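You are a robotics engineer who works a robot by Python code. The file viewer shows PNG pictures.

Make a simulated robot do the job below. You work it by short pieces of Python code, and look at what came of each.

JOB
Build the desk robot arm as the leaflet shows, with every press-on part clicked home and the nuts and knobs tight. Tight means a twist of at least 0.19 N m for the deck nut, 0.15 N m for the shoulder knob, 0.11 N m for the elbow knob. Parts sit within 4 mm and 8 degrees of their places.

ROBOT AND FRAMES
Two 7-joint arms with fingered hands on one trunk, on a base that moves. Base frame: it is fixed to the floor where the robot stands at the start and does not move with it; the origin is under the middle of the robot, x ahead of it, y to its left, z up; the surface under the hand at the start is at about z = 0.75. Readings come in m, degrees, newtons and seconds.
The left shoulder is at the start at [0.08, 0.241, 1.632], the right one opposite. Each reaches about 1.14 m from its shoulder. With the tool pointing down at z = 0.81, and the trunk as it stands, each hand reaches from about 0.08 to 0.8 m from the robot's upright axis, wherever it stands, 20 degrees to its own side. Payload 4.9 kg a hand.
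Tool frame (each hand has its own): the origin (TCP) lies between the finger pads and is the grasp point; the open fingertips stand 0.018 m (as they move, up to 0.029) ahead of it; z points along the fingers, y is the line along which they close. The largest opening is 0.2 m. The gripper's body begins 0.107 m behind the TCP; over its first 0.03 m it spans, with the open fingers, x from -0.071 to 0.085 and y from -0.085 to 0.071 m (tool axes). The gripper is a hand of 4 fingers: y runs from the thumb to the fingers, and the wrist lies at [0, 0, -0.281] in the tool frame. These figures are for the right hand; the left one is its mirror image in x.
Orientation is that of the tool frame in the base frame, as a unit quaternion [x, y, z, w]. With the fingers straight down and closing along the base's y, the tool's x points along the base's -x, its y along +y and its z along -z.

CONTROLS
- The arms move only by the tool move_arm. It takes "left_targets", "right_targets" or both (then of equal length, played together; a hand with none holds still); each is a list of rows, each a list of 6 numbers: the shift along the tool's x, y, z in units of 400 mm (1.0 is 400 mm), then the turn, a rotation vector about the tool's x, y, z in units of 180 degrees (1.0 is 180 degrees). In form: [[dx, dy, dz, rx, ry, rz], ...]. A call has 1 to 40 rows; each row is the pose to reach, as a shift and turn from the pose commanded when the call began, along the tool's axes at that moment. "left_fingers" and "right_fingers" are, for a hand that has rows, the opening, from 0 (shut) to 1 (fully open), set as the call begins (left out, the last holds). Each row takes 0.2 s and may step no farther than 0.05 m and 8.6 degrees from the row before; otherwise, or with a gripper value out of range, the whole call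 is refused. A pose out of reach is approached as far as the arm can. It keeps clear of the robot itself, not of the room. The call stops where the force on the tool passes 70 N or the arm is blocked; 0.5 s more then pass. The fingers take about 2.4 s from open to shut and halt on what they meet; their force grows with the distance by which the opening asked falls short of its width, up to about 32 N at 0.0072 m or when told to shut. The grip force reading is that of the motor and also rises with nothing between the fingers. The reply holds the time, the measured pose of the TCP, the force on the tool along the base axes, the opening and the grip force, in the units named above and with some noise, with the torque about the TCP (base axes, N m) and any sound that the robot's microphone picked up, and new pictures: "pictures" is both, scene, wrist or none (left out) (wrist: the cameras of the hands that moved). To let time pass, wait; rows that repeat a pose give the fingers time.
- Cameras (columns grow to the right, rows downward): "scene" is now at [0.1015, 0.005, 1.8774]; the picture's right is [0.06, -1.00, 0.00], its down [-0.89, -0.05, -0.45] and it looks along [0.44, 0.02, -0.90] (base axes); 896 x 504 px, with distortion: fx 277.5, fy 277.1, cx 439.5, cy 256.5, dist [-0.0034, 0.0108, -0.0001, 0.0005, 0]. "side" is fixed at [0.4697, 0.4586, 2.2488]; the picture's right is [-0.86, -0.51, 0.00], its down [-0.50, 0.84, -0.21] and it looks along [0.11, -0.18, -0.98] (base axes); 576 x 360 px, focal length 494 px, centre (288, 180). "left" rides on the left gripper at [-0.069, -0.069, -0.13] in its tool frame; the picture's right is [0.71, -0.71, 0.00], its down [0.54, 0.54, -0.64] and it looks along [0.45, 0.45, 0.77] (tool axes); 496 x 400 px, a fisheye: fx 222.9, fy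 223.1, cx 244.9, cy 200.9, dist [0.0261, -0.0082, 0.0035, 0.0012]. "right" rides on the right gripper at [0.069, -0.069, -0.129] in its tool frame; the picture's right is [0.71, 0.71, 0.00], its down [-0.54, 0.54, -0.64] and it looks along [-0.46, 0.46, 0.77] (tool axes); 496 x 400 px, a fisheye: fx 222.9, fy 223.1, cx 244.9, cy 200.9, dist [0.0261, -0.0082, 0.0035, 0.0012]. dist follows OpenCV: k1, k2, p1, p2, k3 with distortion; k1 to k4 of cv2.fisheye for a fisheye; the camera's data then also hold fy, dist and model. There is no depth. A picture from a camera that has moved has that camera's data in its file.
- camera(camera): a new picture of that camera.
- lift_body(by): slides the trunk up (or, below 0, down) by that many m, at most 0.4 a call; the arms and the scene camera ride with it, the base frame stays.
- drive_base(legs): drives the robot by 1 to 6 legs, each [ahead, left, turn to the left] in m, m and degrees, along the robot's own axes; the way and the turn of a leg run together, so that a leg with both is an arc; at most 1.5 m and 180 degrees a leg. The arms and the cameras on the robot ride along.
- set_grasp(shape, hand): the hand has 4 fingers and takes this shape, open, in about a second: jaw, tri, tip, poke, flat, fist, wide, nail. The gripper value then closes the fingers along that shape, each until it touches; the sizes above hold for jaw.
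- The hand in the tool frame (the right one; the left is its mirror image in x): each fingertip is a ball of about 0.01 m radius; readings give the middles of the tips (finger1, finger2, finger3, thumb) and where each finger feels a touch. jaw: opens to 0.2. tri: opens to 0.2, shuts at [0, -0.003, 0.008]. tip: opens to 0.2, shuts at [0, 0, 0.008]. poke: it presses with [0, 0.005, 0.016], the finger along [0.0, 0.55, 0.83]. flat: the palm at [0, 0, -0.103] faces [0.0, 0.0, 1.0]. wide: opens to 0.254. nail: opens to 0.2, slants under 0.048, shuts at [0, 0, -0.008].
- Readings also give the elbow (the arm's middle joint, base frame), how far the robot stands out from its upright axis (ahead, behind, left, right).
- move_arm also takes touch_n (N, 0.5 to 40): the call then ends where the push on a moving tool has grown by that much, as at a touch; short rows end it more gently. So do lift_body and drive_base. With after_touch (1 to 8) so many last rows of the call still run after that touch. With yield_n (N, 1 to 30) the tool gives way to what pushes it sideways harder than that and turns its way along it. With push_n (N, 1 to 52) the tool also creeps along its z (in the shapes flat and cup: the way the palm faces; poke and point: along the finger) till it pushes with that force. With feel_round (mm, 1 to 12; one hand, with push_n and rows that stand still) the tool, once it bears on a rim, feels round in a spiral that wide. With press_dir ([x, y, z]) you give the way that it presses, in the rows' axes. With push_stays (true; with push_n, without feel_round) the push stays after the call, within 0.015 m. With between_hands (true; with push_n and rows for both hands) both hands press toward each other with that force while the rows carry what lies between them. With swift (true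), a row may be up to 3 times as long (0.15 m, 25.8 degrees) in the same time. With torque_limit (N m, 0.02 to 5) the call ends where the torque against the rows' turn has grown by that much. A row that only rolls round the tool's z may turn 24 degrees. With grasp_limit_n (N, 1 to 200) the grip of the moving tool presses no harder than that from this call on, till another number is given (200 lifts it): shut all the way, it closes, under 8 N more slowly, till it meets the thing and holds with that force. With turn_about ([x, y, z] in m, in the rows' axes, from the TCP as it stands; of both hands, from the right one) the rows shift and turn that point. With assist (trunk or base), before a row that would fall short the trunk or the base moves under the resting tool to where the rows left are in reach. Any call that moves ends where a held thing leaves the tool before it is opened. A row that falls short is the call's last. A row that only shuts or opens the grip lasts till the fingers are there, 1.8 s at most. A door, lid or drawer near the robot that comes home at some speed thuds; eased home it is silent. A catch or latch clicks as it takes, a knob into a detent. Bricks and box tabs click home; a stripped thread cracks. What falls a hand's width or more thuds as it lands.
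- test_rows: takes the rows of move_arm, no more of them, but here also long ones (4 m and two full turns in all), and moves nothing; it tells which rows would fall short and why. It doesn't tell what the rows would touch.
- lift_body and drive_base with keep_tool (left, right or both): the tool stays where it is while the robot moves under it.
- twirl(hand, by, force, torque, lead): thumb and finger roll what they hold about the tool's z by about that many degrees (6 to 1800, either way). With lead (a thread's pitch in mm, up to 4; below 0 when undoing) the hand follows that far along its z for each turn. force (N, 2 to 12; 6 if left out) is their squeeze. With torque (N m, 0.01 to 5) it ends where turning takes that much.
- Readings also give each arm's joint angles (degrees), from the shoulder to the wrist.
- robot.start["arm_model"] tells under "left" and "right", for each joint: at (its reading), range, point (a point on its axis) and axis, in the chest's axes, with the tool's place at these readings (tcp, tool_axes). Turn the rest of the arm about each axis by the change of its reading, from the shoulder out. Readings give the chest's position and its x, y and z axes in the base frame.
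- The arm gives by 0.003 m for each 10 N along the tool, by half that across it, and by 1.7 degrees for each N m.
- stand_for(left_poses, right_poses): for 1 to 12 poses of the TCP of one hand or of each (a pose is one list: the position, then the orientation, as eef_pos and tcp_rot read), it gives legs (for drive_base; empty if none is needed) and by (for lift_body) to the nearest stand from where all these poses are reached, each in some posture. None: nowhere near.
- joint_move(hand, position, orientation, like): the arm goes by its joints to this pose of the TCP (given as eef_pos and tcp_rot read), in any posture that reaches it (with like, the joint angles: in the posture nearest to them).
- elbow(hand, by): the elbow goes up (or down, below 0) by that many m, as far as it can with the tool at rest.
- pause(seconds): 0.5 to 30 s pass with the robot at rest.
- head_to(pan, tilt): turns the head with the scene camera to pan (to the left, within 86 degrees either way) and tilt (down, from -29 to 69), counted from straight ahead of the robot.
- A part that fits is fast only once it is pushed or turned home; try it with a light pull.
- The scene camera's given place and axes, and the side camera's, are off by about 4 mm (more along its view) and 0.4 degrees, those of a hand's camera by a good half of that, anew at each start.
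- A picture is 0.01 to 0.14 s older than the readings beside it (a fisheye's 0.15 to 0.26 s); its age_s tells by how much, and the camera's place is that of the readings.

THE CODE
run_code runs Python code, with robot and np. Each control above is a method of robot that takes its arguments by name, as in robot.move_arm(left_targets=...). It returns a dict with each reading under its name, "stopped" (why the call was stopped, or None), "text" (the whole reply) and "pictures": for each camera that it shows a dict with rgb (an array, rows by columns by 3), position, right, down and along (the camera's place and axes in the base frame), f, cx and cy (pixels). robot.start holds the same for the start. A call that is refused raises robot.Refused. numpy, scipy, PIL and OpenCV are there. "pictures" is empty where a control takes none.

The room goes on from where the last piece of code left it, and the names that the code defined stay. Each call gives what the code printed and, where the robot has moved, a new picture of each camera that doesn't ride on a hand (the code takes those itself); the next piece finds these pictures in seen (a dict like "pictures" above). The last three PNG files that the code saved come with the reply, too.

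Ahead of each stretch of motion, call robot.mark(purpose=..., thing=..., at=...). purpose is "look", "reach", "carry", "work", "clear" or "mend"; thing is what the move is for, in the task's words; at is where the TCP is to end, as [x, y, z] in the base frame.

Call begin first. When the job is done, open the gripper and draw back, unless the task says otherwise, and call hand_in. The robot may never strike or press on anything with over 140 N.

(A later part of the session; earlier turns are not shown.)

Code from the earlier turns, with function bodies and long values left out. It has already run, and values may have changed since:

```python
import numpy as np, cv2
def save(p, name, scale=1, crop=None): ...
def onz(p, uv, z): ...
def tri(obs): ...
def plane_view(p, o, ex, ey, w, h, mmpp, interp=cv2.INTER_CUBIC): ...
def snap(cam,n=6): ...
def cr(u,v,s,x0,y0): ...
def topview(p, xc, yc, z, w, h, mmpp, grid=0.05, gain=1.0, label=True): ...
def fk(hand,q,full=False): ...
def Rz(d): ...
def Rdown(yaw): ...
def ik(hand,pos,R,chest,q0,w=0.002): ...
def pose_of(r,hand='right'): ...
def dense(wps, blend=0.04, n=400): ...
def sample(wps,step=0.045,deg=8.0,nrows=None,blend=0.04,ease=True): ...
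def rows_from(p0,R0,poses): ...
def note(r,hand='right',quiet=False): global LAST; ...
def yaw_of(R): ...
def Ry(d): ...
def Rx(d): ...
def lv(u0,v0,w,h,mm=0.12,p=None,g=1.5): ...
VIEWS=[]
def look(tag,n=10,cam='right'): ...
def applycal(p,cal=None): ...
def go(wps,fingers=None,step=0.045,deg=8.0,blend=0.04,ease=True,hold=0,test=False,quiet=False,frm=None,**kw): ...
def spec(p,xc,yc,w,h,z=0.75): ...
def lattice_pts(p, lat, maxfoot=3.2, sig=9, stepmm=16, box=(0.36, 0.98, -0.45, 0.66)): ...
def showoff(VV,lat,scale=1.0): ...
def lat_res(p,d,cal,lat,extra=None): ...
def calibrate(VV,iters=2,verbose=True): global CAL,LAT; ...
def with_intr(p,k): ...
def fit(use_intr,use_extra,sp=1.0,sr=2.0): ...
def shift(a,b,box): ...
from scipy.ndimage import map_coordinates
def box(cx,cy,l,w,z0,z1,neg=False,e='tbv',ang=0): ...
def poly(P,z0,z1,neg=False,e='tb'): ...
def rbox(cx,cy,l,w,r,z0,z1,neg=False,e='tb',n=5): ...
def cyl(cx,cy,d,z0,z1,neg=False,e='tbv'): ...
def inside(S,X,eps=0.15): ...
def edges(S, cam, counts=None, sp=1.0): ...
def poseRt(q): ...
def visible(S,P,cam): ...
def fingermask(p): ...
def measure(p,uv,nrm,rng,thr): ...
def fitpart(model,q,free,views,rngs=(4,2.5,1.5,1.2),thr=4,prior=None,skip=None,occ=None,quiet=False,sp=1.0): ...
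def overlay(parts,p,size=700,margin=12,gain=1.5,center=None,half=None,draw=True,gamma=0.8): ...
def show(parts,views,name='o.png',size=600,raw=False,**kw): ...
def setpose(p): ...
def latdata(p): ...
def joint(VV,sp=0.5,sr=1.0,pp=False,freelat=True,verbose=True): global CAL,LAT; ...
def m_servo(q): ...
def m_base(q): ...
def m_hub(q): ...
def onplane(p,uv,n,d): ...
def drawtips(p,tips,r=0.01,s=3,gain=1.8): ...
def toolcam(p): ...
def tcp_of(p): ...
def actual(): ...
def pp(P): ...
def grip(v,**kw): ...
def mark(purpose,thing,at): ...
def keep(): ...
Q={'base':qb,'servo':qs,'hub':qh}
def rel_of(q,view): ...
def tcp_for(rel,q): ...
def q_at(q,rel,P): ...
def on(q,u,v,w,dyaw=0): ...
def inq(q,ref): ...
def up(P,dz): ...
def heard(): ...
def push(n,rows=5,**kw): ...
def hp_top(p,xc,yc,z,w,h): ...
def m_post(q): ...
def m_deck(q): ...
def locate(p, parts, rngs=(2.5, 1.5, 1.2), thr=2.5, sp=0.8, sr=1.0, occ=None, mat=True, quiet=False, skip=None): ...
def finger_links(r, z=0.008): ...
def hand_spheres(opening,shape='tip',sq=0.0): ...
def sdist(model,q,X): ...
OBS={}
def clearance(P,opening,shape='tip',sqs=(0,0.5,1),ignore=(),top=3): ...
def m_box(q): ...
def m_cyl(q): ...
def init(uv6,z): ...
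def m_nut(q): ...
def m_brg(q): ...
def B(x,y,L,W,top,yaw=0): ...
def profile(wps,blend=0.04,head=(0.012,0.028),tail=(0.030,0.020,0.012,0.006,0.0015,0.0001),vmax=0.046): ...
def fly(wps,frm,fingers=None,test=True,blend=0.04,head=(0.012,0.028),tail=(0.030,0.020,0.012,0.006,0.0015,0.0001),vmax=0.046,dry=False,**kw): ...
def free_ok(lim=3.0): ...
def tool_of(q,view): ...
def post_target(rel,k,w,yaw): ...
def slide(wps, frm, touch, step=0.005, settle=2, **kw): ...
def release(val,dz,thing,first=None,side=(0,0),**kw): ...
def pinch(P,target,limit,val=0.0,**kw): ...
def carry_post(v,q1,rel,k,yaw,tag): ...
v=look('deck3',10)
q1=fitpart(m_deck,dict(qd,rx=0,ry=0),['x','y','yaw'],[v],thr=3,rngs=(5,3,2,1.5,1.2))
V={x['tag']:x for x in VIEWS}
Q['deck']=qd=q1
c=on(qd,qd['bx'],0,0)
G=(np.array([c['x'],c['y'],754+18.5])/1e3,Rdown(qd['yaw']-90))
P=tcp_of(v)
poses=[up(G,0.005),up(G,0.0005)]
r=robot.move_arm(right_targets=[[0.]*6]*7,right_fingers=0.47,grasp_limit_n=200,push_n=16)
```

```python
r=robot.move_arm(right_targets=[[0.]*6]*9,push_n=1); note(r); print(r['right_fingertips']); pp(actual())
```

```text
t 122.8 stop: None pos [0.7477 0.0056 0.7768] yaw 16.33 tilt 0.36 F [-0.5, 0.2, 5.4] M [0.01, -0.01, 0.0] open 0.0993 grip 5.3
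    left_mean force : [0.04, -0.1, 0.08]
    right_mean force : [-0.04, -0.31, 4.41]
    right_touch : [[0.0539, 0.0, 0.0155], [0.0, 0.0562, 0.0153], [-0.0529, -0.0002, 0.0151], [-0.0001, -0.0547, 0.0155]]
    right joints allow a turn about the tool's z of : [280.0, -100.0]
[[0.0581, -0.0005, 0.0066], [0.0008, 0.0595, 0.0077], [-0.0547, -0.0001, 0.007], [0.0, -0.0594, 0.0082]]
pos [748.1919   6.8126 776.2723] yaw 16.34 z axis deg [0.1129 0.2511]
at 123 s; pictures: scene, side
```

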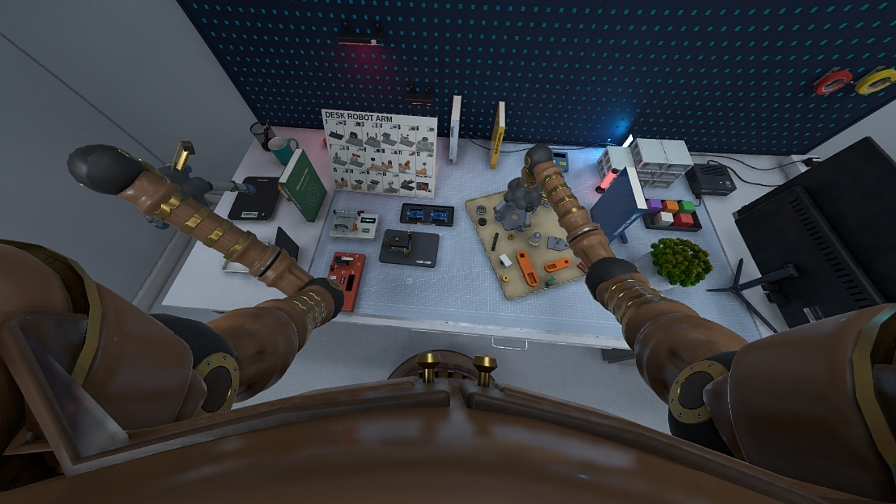

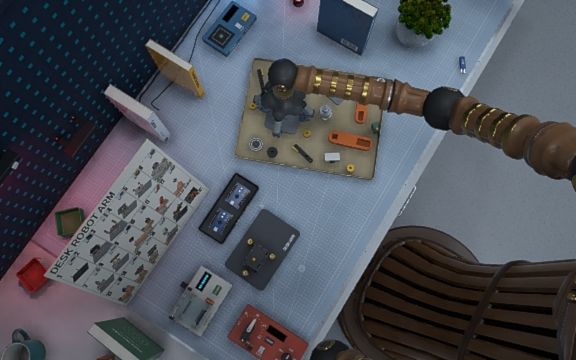

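```python
V={x['tag']:x for x in VIEWS}
save(np.hstack([topview(V['servo0s'],0.625,-0.148,0.761,0.1,0.1,0.14,grid=0.01,gain=1.6),topview(V['postA0'],0.625,-0.148,0.761,0.1,0.1,0.14,grid=0.01,gain=1.6)]),'a.png')
save(np.vstack([np.hstack([topview(V[k],0.862,-0.055,0.762,0.1,0.1,0.16,grid=0.02,gain=1.6) for k in('servo_g3','start')]),np.hstack([topview(V[k],0.628,0.085,0.762,0.1,0.1,0.16,grid=0.02,gain=1.6) for k in('drive','start')])]),'b.png')
save(topview(V['start'],0.52,-0.06,0.77,0.33,0.2,0.22,grid=0.02,gain=1.3),'c.png')
```

```text
at 123 s; pictures: a.png, b.png, c.png
```

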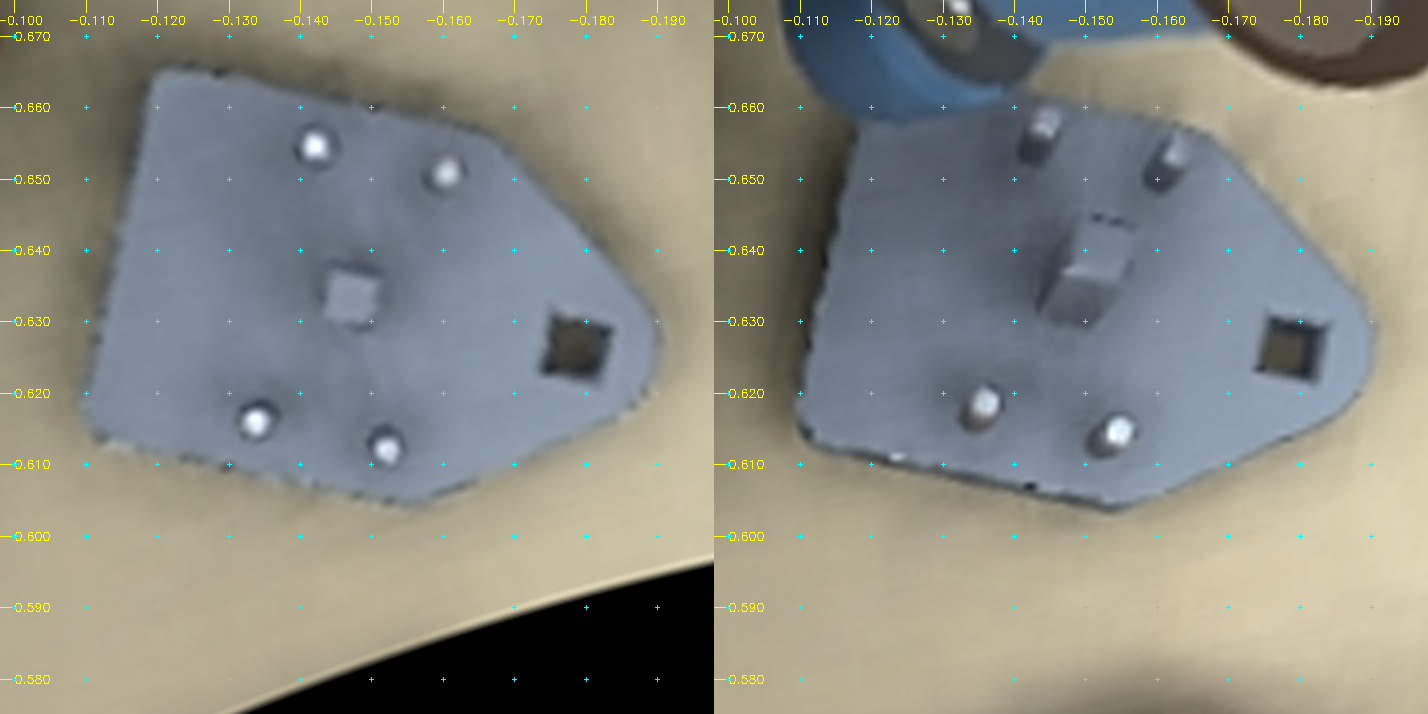

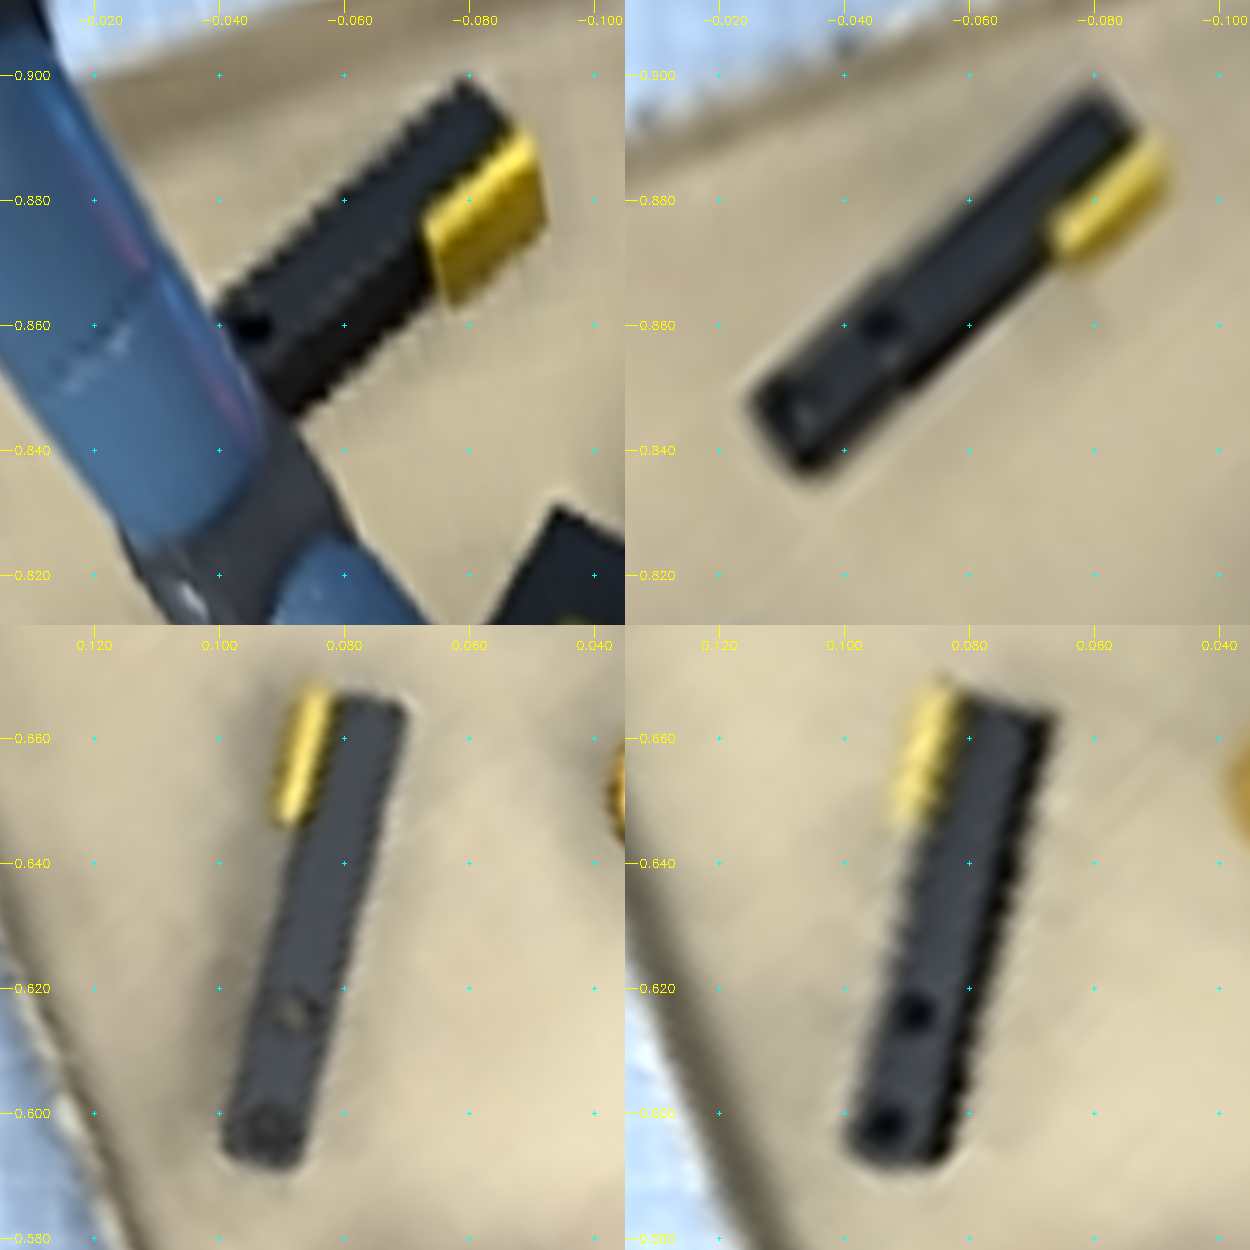

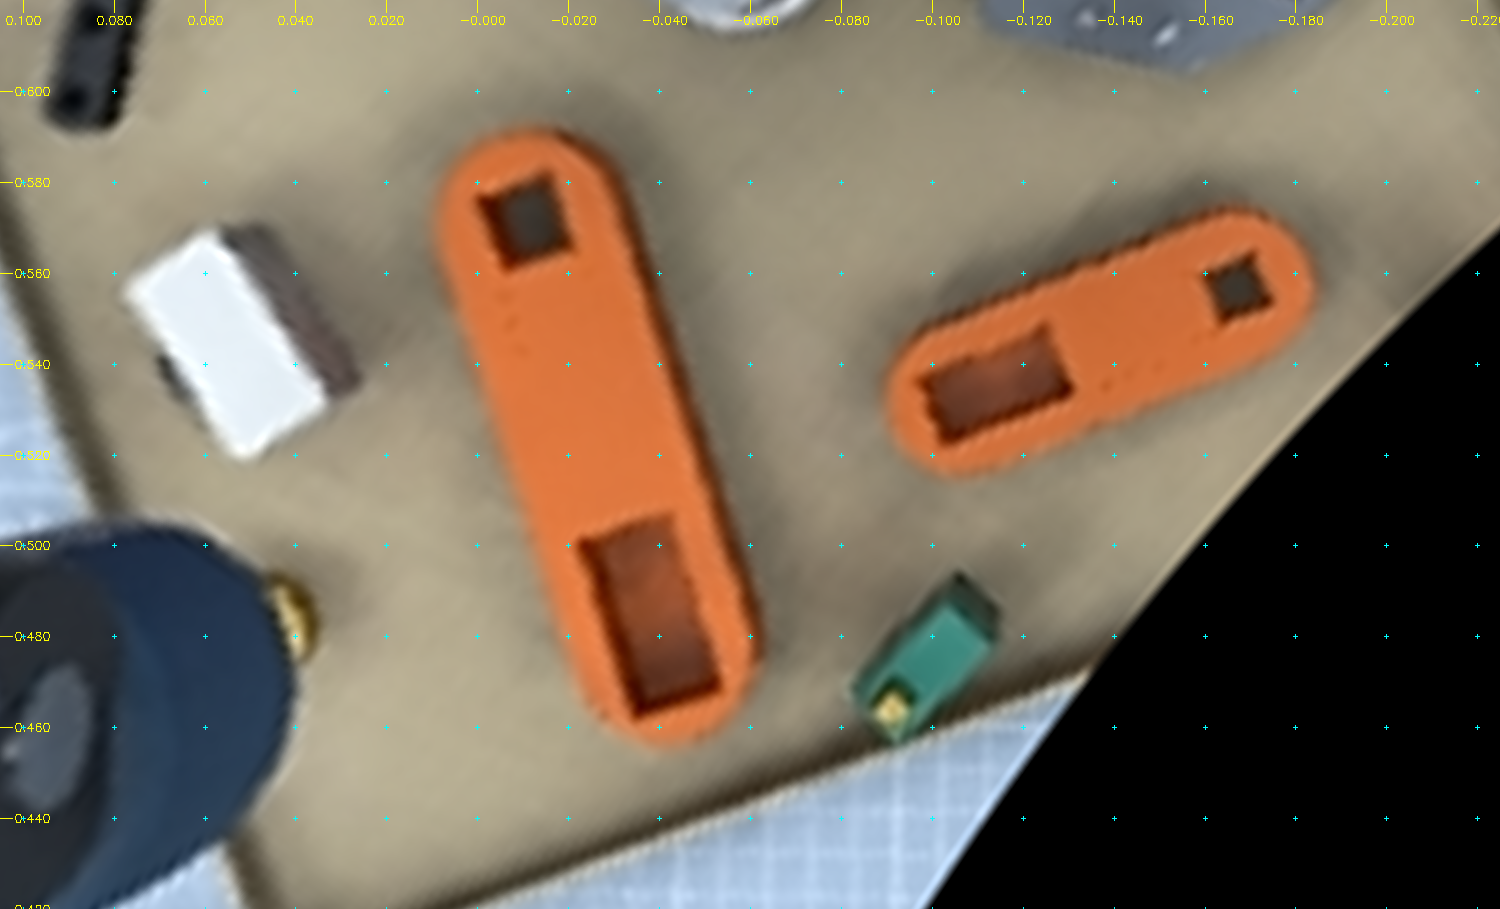

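```python
src14 = r'''
def m_gplate(q):
    T=q['T']; P=[(q['L']-2,-q['W']/2),(q['L'],-q['W']/2+2),(q['L'],q['W']/2-2),(q['L']-2,q['W']/2),(q['us'],q['W']/2)]
    P+=[(q['r']*np.cos(a),q['r']*np.sin(a)) for a in np.radians(np.linspace(127,233,7))]+[(q['us'],-q['W']/2)]
    return [poly(P,0,T),box(0,0,q['sq'],q['sq'],0,T,neg=True,e='t'),box(q['pu'],0,q['pw'],q['pw'],T,T+q['ph'])]+[cyl(u,v,q['nd'],T,T+q['nh']) for u in(q['n1'],q['n2']) for v in(q['nv'],-q['nv'])]
def m_jaw(q):
    return [box((q['L1']-q['L0'])/2,0,q['L1']+q['L0'],q['W'],0,q['H']),box(q['L1']-q['pl']/2,q['s']*(q['W']/2+q['pt']/2),q['pl'],q['pt'],0,q['H']),cyl(0,0,q['hd'],0,q['H'],neg=True,e='t'),cyl(q['h2'],0,q['hd'],0,q['H'],neg=True,e='t')]
def m_arm(q):
    return [rbox(q['L']/2,0,q['L']+2*q['r']+0.02,2*q['r']+0.02,q['r'],0,q['H'],n=8),box(0,0,q['sq'],q['sq'],0,q['H'],neg=True,e='t'),box(q['pu'],0,q['pl'],q['pw'],q['H']-q['pd'],q['H'],neg=True,e='t')]
def m_tray(q):
    L,W,t,H=q['L'],q['W'],q['t'],q['H']
    return [box(0,W/2,L,t,0,H,e='t'),box(0,-W/2,L,t,0,H,e='t'),box(L/2,0,t,W,0,H,e='t'),box(-L/2,0,t,W,0,H,e='t')]
'''
open('lib.py','a').write(src14); exec(src14)
vs=[V[k] for k in('start','servo0s','servo1','servo_g3','postA0','postA1')]
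qg=dict(x=626.3,y=-178.8,z=754,yaw=77.5,T=7,L=66,W=54,us=19,r=12,sq=8.5,pu=32.5,pw=8,ph=17,nd=5,nh=8,n1=23,n2=41.5,nv=19.5)
qg=fitpart(m_gplate,qg,['x','y','yaw','T','L','W','us','r','sq','pu','pw','ph','nd','nh','n1','n2','nv'],vs,thr=3,rngs=(2.5,2,1.5,1.2),sp=0.8); Q['gplate']=qg
JD=dict(L0=6,L1=70,W=12,H=11,pl=22,pt=4,hd=5.5,h2=18.5)
Q['jaw1']=fitpart(m_jaw,dict(JD,x=598.3,y=92,z=754,yaw=-13.5,s=1),['x','y','yaw','L1','W','H'],[V[k] for k in('start','drive','base0tip')],thr=3,rngs=(2.5,2,1.5))
Q['jaw2']=fitpart(m_jaw,dict(JD,x=846,y=-32.5,z=754,yaw=-44,s=-1),['x','y','yaw','L1','W','H'],[V[k] for k in('start','servo0s','servo1','postA0')],thr=3,rngs=(2.5,2,1.5))
Q['long']=fitpart(m_arm,dict(x=571.5,y=-10.5,z=754,yaw=196,L=97,r=19.5,H=16,sq=16.5,pu=90,pl=41,pw=21,pd=12),['x','y','yaw','L','r','H','sq','pu','pl','pw'],[V[k] for k in('start','servo0s','postA0','postC0','deck0')],thr=3,rngs=(2.5,2,1.5,1.2))
Q['short']=fitpart(m_arm,dict(x=556.5,y=-167,z=754,yaw=110,L=65,r=17,H=14,sq=12,pu=57,pl=29,pw=16,pd=10),['x','y','yaw','L','r','H','sq','pu','pl','pw'],[V[k] for k in('start','postA0','postA1')],thr=3,rngs=(2.5,2,1.5,1.2))
show([(m_gplate,qg)],[vs[3],vs[4]],'a.png',600,raw=False)
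save(np.hstack([overlay([(m_jaw,Q['jaw1'])],V['drive'],400),overlay([(m_jaw,Q['jaw2'])],V['servo1'],400),overlay([(m_arm,Q['long'])],V['start'],400),overlay([(m_arm,Q['short'])],V['start'],400)]),'b.png')
c1=tri([(V['postC0'],cr(552,428,2.5,0,0)),(V['drive'],cr(528,356,2.5,0,0))]); c2=tri([(V['deck0'],cr(127,412,2.5,0,0)),(V['servo0s'],cr(532,592,2.5,0,0))]); c3=tri([(V['start'],cr(1388,328,6,150,0)),(V['postC0'],cr(1135,610,2.5,0,0))]); print(c1,c2,c3)
```

```text
x=626.30(0.03) y=-178.40(0.07) yaw=77.83(0.04) T=7.77(0.10) L=65.25(0.07) W=53.47(0.03) us=18.67(0.11) r=12.10(0.06) sq=8.00(0.10) pu=31.67(0.09) pw=7.18(0.07) ph=18.41(0.16) nd=3.17(0.04) nh=9.03(0.16) n1=22.76(0.08) n2=40.85(0.07) nv=19.06(0.03) | n [705, 584, 482, 295, 672, 707] mad px 0.16
x=598.06(0.13) y=92.35(0.09) yaw=-13.98(0.11) L1=69.88(0.19) W=12.57(0.09) H=9.84(0.07) | n [379, 375, 374] mad px 0.12
x=846.49(0.09) y=-32.46(0.08) yaw=-47.27(0.09) L1=70.36(0.14) W=12.51(0.09) H=8.55(0.08) | n [369, 347, 369, 365] mad px 0.16
x=571.46(0.04) y=-10.39(0.03) yaw=197.64(0.04) L=93.46(0.25) r=19.63(0.02) H=15.82(0.04) sq=17.40(0.08) pu=91.17(0.14) pl=41.19(0.26) pw=20.97(0.17) | n [636, 315, 314, 560, 275] mad px 0.14
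x=556.03(0.06) y=-166.95(0.10) yaw=111.94(0.05) L=65.53(0.24) r=16.91(0.04) H=12.77(0.28) sq=12.11(0.11) pu=57.37(0.19) pl=31.42(0.29) pw=16.60(0.22) | n [452, 195, 219] mad px 0.18
(array([0.8063, 0.2059, 0.7584]), [0.0005149551762225669, 0.0005149551762224275]) (array([ 0.9404, -0.1097,  0.7551]), [0.0004293344816344934, 0.00042933448163471217]) (array([0.401 , 0.0465, 0.7637]), [0.0004047532999960329, 0.0004047532999959927])
at 123 s; pictures: a.png, b.png
```

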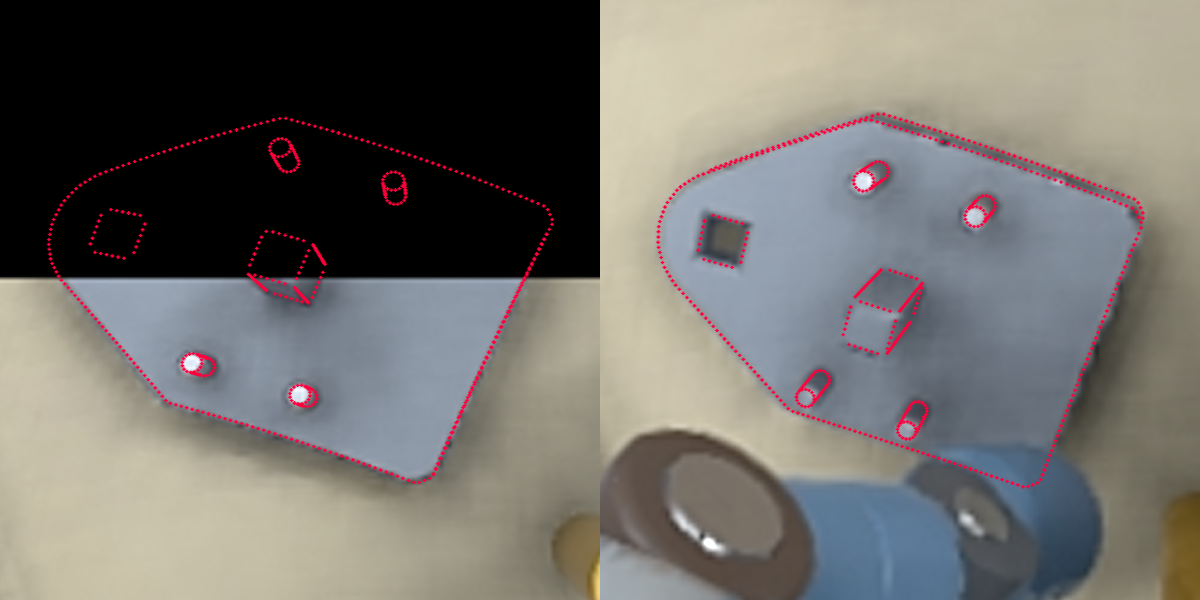

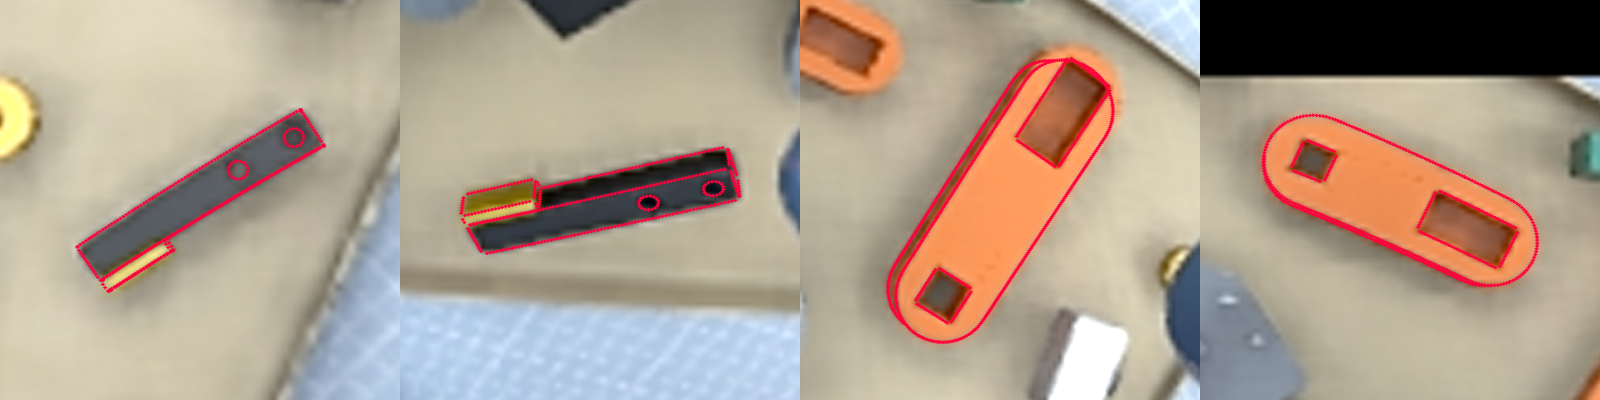

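```python
Q['long']=fitpart(m_arm,dict(Q['long'],L=99),['x','y','yaw','L','r','H','sq','pu','pl','pw'],[V[k] for k in('start','servo0s','postA0','postC0','deck0')],thr=3,rngs=(2.5,2,1.5,1.2))
qt=dict(x=(940.4+401)/2,y=(-109.7+46.5)/2,z=750,yaw=22,L=437,W=342,t=3,H=10)
qt=fitpart(m_tray,qt,['x','y','yaw','L','W','H'],[V[k] for k in('start','drive','servo0s','postC0','deck0','postA0')],thr=3,rngs=(4,3,2,1.5),sp=3); qt['reach']=900; Q['tray']=qt
Q['nutC']=dict(Q['nutA'],x=480,y=50)
OBS.update(gplate=(m_gplate,Q['gplate']),jaw1=(m_jaw,Q['jaw1']),jaw2=(m_jaw,Q['jaw2']),long=(m_arm,Q['long']),short=(m_arm,Q['short']),tray=(m_tray,qt),nutC=(m_nut,Q['nutC']),cam=B(545,51,44,26,784,33),deck=(m_deck,qd))
def nail_spheres(opening,sq=0.2,slant=62):
    out=[]; r=opening/2+0.01; s=np.radians(slant)
    for k,(dx,dy) in enumerate([(1,0),(0,1),(-1,0),(0,-1)]):
        if k in(0,2): L=finger_links(0.146-0.031*sq,-0.013+0.019*min(1,sq*1.25))
        else:
            d=(r+0.028*np.sin(s),-0.008-0.028*np.cos(s)); L=np.array([(r,-0.008),d,(d[0]+0.026,d[1]-0.030),(0.05,-0.115)])
        for i in range(3):
            for t in np.linspace(0,1,5,endpoint=False):
                a=L[i]*(1-t)+L[i+1]*t; out.append([dx*a[0],dy*a[0],a[1],0.0105 if (i==0 and t==0) else (0.0115 if i==0 else 0.013),k])
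    return np.array(out)
# height map of the obstacles for a quick search
gx,gy=np.meshgrid(np.arange(380,1000,2.),np.arange(-320,300,2.),indexing='ij'); HM=np.zeros(gx.shape)
for n,(m,q) in OBS.items():
    if n=='deck': continue
    R,t=poseRt(q); Y=(np.stack([gx,gy,0*gx],-1)-t)@R
    for s in m(q):
        if s['neg']: continue
        Yk=Y.copy(); Yk[...,2]=np.mean(s['z']); k=inside([s],Yk,-0.8); HM[k]=np.maximum(HM[k],t[2]+s['z'][1])
from scipy.ndimage import distance_transform_edt
zs=np.arange(750,860,2.); DF=distance_transform_edt(HM[:,:,None]<zs[None,None,:])*2.0
def clr(P,H):
    X=(H[:,:3]@P[1].T+P[0])*1e3
    d=map_coordinates(DF,[(X[:,0]-380)/2,(X[:,1]+320)/2,np.minimum((X[:,2]-750)/2,len(zs)-1)],order=1,mode='nearest')-H[:,3]*1e3
    d[X[:,2]>860]=99; return d.min(),int(H[d.argmin(),4])+1
Hn=np.vstack([nail_spheres(0.047,0),nail_spheres(0.04,0.25)])
best=[]
for dx in range(-40,41,10):
  for dy in range(-70,31,10):
    for dyaw in range(-45,46,5):
        qq=dict(qd,x=qd['x']+dx,y=qd['y']+dy,yaw=qd['yaw']+dyaw); R,t=poseRt(qq); O=m_deck(qq)[0]['P']; O=np.c_[O,np.full(len(O),3)]@R.T+t
        dk=map_coordinates(DF,[(O[:,0]-380)/2,(O[:,1]+320)/2,(O[:,2]-750)/2],order=1).min()
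        if dk<6: continue
        for a,rr in((180,51.1),(90,53),(-90,53)):
            psi=qq['yaw']+a; c=t[:2]+(12.5+rr)/2*np.array([np.cos(np.radians(psi)),np.sin(np.radians(psi))])
            m=clr((np.r_[c,755.0]/1e3,Rdown(psi-90)),Hn); best.append((m[0],m[1],dx,dy,dyaw,a,round(psi%360)))
print([b for b in best if b[2:5]==(0,0,0)])
best.sort(key=lambda b:-(min(b[0],9)-0.03*np.hypot(b[2],b[3])-0.02*abs(b[4])))
for b in best[:12]: print(np.round(b,1))
```

```text
x=571.46(0.04) y=-10.40(0.03) yaw=197.63(0.04) L=100.14(0.19) r=19.62(0.02) H=15.84(0.04) sq=17.40(0.08) pu=91.17(0.14) pl=41.20(0.26) pw=20.97(0.17) | n [659, 313, 314, 569, 275] mad px 0.13
x=664.59(0.05) y=-31.91(0.03) yaw=21.00(0.01) L=437.30(0.11) W=337.58(0.07) H=15.18(0.05) | n [818, 513, 370, 331, 397, 419] mad px 0.35
[(np.float64(-13.0), 3, 0, 0, 0, 180, 286), (np.float64(-3.6058709299931166), 2, 0, 0, 0, 90, 196), (np.float64(-10.822222222222194), 3, 0, 0, 0, -90, 16)]
[ 13.9   3.    0.    0.   40.   90.  236. ]
[ 12.5   3.    0.    0.  -45.  180.  241. ]
[ 12.6   3.    0.    0.   45.   90.  241. ]
[ 12.5   3.  -10.  -10.   25.  -90.   41. ]
[ 10.3   3.   20.   10.   15.  180.  301. ]
[ 11.   3.  20.  10.  20. 180. 306.]
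[  9.7   1.    0.  -10.   40.   90.  236. ]
[  9.   3.  10.  20.  20. 180. 306.]
[ 11.4   1.   10.   20.   25.  180.  311. ]
[  9.9   3.   20.   10.   25.  180.  311. ]
[ 11.6   1.   20.    0.   30.  180.  316. ]
[ 10.3   3.   30.    0.   15.  180.  301. ]
at 123 s; pictures: none, as the robot has not moved
```

```python
P=actual(); y0=yaw_of(P[1])
mark('mend','deck',P[0])
poses=sample([P,(P[0],Rz(-45)@P[1])],deg=7.5)
r=robot.move_arm(right_targets=rows_from(*P,poses),push_n=5); note(r); print(r['right_fingertips'])
release(0.6,0.085,'deck'); free_ok()
note(robot.set_grasp(shape='nail',hand='right')); print(LAST['right_fingertips'])
v=look('deck4',10); locate(v,[(m_hub,Q['hub']),(m_nut,Q['knobE']),(m_gplate,Q['gplate'])]); pp(tcp_of(v))
q1=fitpart(m_deck,dict(qd,yaw=qd['yaw']-45),['x','y','yaw'],[v],thr=3,rngs=(7,5,3,2,1.5,1.2))
show([(m_deck,q1)],[v],'a.png',600,raw=True,margin=25)
```

```text
t 124.5 stop: stopped in row 7 (right hand): the held thing left the tool; the commanded pose is now the measured one pos [0.7475 0.0055 0.7797] yaw -15.74 tilt 0.16 F [0.3, -0.2, 1.3] M [-0.01, 0.01, -0.02] open 0.0945 grip 0.1
    right_touch : [None, [-0.0001, 0.0537, 0.0187], None, [0.0005, -0.0567, 0.0179]]
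    right joints allow a turn about the tool's z of : [250.0, -130.0]
    stopped in row 7 (right hand) : the held thing left the tool; the commanded pose is now the measured one
[[0.0565, 0.0013, 0.0081], [-0.0005, 0.0569, 0.0086], [-0.0574, -0.0011, 0.0084], [-0.0002, -0.057, 0.0083]]
t 126.6 stop: None pos [0.748  0.0068 0.8643] yaw -15.87 tilt 0.26 F [0.5, 0.3, 0.6] M [-0.01, -0.01, -0.02] open 0.1203 grip 0.0
    right joints allow a turn about the tool's z of : [250.0, -130.0]
t 127.5 stop: None pos [0.7481 0.0063 0.8646] yaw -15.87 tilt 0.26 F [-0.2, 0.7, -0.2] M [0.03, 0.03, 0.0] open 0.1946 grip 0.0
[[0.1412, 0.0008, -0.0096], [0.0006, 0.1085, 0.0077], [-0.1389, -0.0001, -0.0073], [-0.0001, -0.11, 0.0071]]
locate deck4 [ 0.58  0.32  0.6  -0.47  0.64 -0.53] sd [0.1  0.11 0.08 0.33 0.25 0.18] n [377, 53, 54] 424
pos [747.2353   5.9808 864.2498] yaw -15.81 z axis deg [0.0675 0.0532]
x=744.36(0.03) y=0.20(0.04) yaw=75.48(0.07) | n [1025] mad px 0.20
at 128 s; pictures: scene, side, a.png
```

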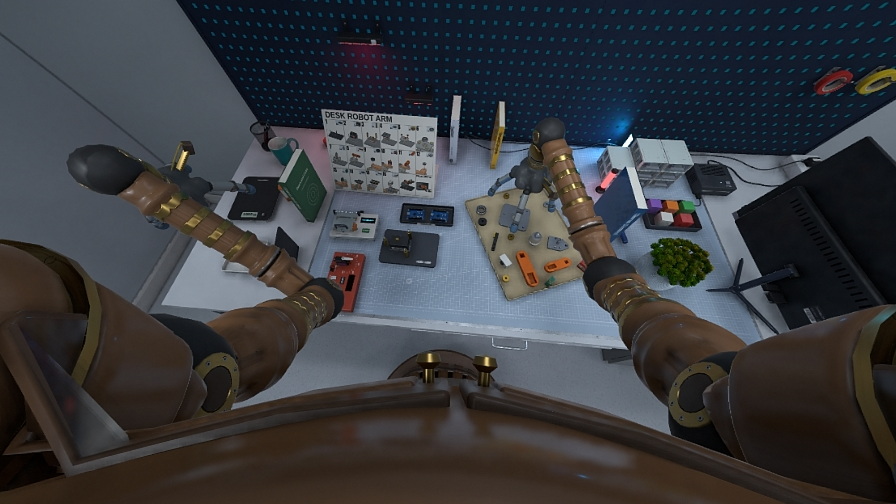

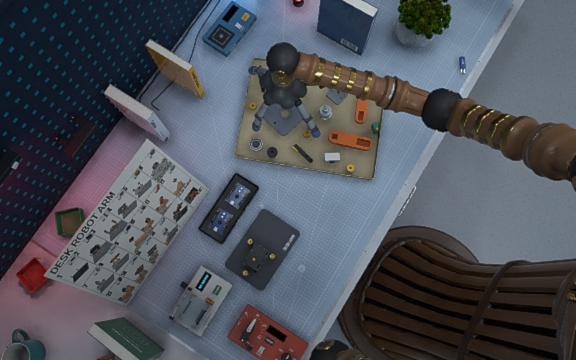

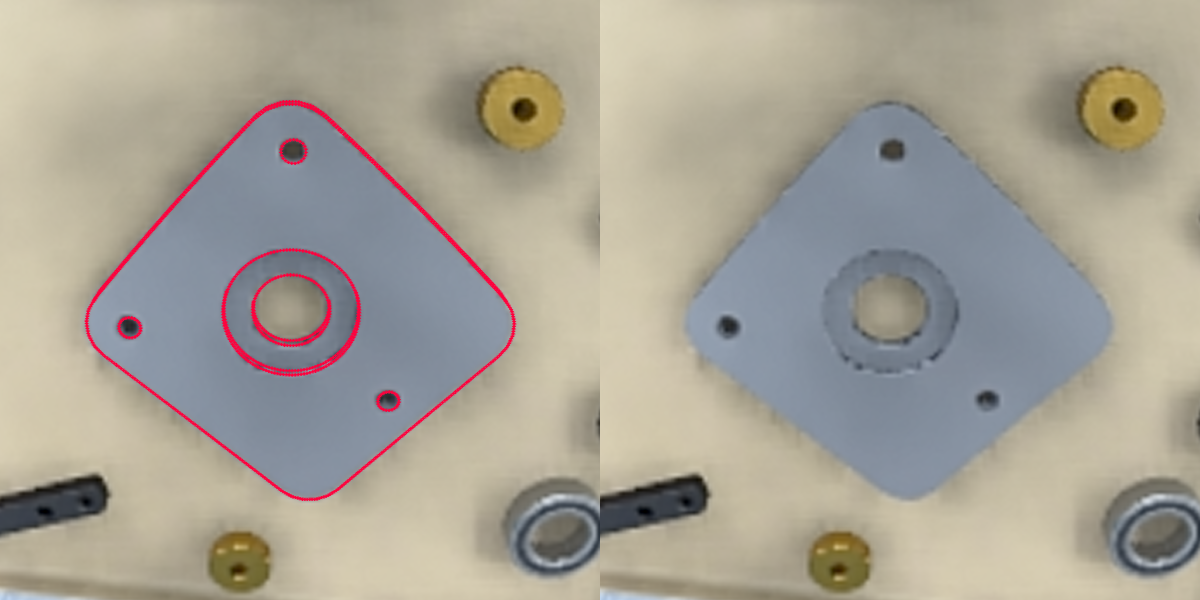

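```python
import inspect
s=open('lib.py').read()
print(s[29000:])
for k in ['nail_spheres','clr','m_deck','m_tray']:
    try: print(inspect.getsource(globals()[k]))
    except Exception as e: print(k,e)
print({k:{a:round(b,2) for a,b in q.items() if isinstance(b,(int,float))} for k,q in Q.items()})
print(list(OBS))
print(q1)
print(LAST['text'])
save(v,'v.png',2)
sc=snap('scene',6); save(sc,'sc.png',1.5)
sd_=snap('side',6); save(sd_,'sd.png',2)
```

```text
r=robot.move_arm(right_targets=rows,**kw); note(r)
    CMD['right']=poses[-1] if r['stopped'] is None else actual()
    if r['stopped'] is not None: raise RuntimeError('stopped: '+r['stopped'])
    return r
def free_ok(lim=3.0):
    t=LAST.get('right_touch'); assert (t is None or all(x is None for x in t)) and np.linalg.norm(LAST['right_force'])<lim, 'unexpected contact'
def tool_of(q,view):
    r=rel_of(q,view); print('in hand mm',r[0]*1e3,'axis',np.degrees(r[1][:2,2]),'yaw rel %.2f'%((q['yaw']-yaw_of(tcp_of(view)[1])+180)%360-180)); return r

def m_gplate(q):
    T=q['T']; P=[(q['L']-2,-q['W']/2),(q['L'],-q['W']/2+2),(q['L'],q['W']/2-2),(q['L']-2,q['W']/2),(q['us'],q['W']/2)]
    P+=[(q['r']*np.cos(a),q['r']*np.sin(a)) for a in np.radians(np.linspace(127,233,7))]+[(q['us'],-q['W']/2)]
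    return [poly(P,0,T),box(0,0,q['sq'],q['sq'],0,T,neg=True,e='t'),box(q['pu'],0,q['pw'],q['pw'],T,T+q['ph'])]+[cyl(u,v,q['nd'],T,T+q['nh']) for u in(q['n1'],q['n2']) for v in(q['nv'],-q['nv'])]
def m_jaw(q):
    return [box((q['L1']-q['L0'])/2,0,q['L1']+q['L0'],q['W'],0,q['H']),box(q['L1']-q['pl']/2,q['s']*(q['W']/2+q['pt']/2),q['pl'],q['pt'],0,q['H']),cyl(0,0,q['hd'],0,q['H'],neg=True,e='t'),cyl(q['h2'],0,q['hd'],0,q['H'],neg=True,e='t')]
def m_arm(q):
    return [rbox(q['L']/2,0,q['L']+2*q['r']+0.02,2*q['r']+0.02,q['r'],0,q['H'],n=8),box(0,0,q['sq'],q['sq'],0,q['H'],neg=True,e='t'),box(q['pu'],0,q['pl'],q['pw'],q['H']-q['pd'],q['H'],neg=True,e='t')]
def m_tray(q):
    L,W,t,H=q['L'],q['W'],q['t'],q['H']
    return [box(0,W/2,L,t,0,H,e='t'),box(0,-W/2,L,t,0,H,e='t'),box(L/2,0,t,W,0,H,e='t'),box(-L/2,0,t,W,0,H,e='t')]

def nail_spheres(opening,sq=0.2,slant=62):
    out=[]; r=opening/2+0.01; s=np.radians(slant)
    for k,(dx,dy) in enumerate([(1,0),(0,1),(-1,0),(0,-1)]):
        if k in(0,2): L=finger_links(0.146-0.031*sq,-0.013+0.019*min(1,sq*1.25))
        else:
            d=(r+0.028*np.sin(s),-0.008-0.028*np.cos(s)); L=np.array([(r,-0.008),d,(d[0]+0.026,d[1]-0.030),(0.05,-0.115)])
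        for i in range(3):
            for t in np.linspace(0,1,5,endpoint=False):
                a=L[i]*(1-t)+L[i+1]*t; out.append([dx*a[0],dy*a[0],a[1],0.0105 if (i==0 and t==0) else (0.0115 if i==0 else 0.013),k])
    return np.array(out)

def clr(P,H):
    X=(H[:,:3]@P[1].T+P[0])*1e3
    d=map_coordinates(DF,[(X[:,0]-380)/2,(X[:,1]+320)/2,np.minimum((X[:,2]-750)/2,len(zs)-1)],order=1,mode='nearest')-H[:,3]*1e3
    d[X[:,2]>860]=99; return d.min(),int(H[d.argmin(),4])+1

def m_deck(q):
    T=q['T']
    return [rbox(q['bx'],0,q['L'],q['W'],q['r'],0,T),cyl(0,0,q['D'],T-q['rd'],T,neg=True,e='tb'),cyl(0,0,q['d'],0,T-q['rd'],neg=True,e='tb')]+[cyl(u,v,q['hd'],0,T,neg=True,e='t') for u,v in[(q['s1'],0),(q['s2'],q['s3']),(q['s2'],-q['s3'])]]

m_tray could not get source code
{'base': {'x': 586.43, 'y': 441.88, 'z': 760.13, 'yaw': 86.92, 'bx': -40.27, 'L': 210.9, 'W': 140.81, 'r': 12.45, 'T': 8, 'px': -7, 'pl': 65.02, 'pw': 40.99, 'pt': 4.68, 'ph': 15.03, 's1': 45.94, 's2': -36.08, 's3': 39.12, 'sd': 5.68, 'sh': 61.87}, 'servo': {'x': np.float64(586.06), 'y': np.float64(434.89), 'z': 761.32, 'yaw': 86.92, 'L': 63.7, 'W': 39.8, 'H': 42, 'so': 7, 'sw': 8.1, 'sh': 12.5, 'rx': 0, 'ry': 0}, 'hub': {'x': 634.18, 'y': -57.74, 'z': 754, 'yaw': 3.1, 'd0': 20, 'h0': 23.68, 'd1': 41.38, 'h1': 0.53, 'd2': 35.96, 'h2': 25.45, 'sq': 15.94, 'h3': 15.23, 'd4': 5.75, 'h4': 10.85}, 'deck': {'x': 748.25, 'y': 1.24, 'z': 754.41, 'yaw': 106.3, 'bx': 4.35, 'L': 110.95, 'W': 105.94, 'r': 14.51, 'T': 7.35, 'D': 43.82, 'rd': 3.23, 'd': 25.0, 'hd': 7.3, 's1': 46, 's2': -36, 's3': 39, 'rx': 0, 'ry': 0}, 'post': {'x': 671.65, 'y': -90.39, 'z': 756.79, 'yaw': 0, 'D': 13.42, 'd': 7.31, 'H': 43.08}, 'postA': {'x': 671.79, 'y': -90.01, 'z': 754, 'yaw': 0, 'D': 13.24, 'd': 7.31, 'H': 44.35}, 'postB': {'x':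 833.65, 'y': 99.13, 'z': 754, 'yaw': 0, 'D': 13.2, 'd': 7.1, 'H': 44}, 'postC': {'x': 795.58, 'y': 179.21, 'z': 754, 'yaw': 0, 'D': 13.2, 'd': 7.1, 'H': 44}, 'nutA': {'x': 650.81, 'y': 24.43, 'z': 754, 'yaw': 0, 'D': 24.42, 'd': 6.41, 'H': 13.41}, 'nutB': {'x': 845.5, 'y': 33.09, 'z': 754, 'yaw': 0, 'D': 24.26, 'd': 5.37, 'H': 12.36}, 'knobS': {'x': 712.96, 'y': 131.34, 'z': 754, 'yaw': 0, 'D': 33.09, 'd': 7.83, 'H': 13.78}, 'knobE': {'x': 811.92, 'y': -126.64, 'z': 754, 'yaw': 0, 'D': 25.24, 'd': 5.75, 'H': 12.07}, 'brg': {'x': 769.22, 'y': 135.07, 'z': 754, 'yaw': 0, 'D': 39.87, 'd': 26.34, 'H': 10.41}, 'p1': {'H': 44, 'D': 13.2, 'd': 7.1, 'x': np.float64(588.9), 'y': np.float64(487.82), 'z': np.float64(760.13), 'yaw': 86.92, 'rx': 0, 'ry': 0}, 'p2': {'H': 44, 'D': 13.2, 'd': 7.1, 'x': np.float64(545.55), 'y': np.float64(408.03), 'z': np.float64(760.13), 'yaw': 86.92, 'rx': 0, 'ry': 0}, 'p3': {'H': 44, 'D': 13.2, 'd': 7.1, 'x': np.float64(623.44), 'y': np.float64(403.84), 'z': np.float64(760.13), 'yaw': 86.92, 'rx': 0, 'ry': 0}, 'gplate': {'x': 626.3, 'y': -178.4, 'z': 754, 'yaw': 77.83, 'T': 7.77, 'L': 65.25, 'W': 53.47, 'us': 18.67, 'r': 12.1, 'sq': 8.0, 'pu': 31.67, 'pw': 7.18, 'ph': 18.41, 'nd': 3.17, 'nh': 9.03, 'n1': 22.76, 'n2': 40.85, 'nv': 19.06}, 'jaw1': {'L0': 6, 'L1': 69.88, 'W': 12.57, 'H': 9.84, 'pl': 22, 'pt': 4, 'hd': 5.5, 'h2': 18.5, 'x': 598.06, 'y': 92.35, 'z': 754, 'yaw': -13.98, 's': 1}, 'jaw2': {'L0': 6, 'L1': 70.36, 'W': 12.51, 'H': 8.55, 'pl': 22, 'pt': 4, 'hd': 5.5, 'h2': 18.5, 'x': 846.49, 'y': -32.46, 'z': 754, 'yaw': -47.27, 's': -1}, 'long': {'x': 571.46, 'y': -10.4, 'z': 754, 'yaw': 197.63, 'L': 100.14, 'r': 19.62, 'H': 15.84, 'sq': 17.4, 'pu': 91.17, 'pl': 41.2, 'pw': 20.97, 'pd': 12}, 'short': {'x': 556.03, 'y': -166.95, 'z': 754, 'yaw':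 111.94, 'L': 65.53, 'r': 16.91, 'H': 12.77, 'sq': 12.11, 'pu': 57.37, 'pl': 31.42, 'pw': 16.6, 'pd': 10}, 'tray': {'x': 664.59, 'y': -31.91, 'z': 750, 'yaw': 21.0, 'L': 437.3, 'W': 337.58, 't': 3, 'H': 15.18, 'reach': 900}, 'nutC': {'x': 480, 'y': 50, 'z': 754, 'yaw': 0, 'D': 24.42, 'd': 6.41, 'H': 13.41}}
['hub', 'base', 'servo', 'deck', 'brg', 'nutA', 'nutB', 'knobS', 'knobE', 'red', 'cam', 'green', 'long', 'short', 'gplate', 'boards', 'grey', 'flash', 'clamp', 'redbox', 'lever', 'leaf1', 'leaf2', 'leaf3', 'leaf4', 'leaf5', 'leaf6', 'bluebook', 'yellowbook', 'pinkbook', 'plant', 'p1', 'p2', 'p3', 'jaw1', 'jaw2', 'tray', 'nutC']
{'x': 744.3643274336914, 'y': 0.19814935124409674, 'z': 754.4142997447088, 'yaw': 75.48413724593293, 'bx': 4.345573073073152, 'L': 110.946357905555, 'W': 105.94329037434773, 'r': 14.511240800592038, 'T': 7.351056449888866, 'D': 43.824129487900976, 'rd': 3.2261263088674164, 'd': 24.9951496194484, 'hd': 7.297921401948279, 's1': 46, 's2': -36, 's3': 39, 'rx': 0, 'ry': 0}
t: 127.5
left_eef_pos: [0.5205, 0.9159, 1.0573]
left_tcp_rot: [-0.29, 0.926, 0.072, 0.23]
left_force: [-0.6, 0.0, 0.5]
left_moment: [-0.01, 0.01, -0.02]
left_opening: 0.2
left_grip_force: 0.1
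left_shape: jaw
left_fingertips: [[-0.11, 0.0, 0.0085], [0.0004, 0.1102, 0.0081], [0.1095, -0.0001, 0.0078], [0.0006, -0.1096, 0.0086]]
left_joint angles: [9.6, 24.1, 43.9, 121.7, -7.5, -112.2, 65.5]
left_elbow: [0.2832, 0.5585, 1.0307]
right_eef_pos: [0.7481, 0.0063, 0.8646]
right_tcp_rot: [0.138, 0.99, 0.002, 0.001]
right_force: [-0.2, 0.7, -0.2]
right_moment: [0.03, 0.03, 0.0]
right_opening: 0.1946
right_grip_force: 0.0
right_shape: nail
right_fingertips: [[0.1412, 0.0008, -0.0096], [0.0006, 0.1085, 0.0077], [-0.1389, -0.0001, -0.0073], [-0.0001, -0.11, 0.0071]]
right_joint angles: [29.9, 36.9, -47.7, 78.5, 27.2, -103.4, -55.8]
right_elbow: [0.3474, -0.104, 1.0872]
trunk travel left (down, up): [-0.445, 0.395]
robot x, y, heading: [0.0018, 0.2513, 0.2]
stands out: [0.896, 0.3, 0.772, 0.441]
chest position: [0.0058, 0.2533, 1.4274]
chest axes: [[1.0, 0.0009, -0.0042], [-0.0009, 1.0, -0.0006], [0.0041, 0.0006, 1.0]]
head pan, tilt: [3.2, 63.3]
at 128 s; pictures: v.png, sc.png, sd.png
```

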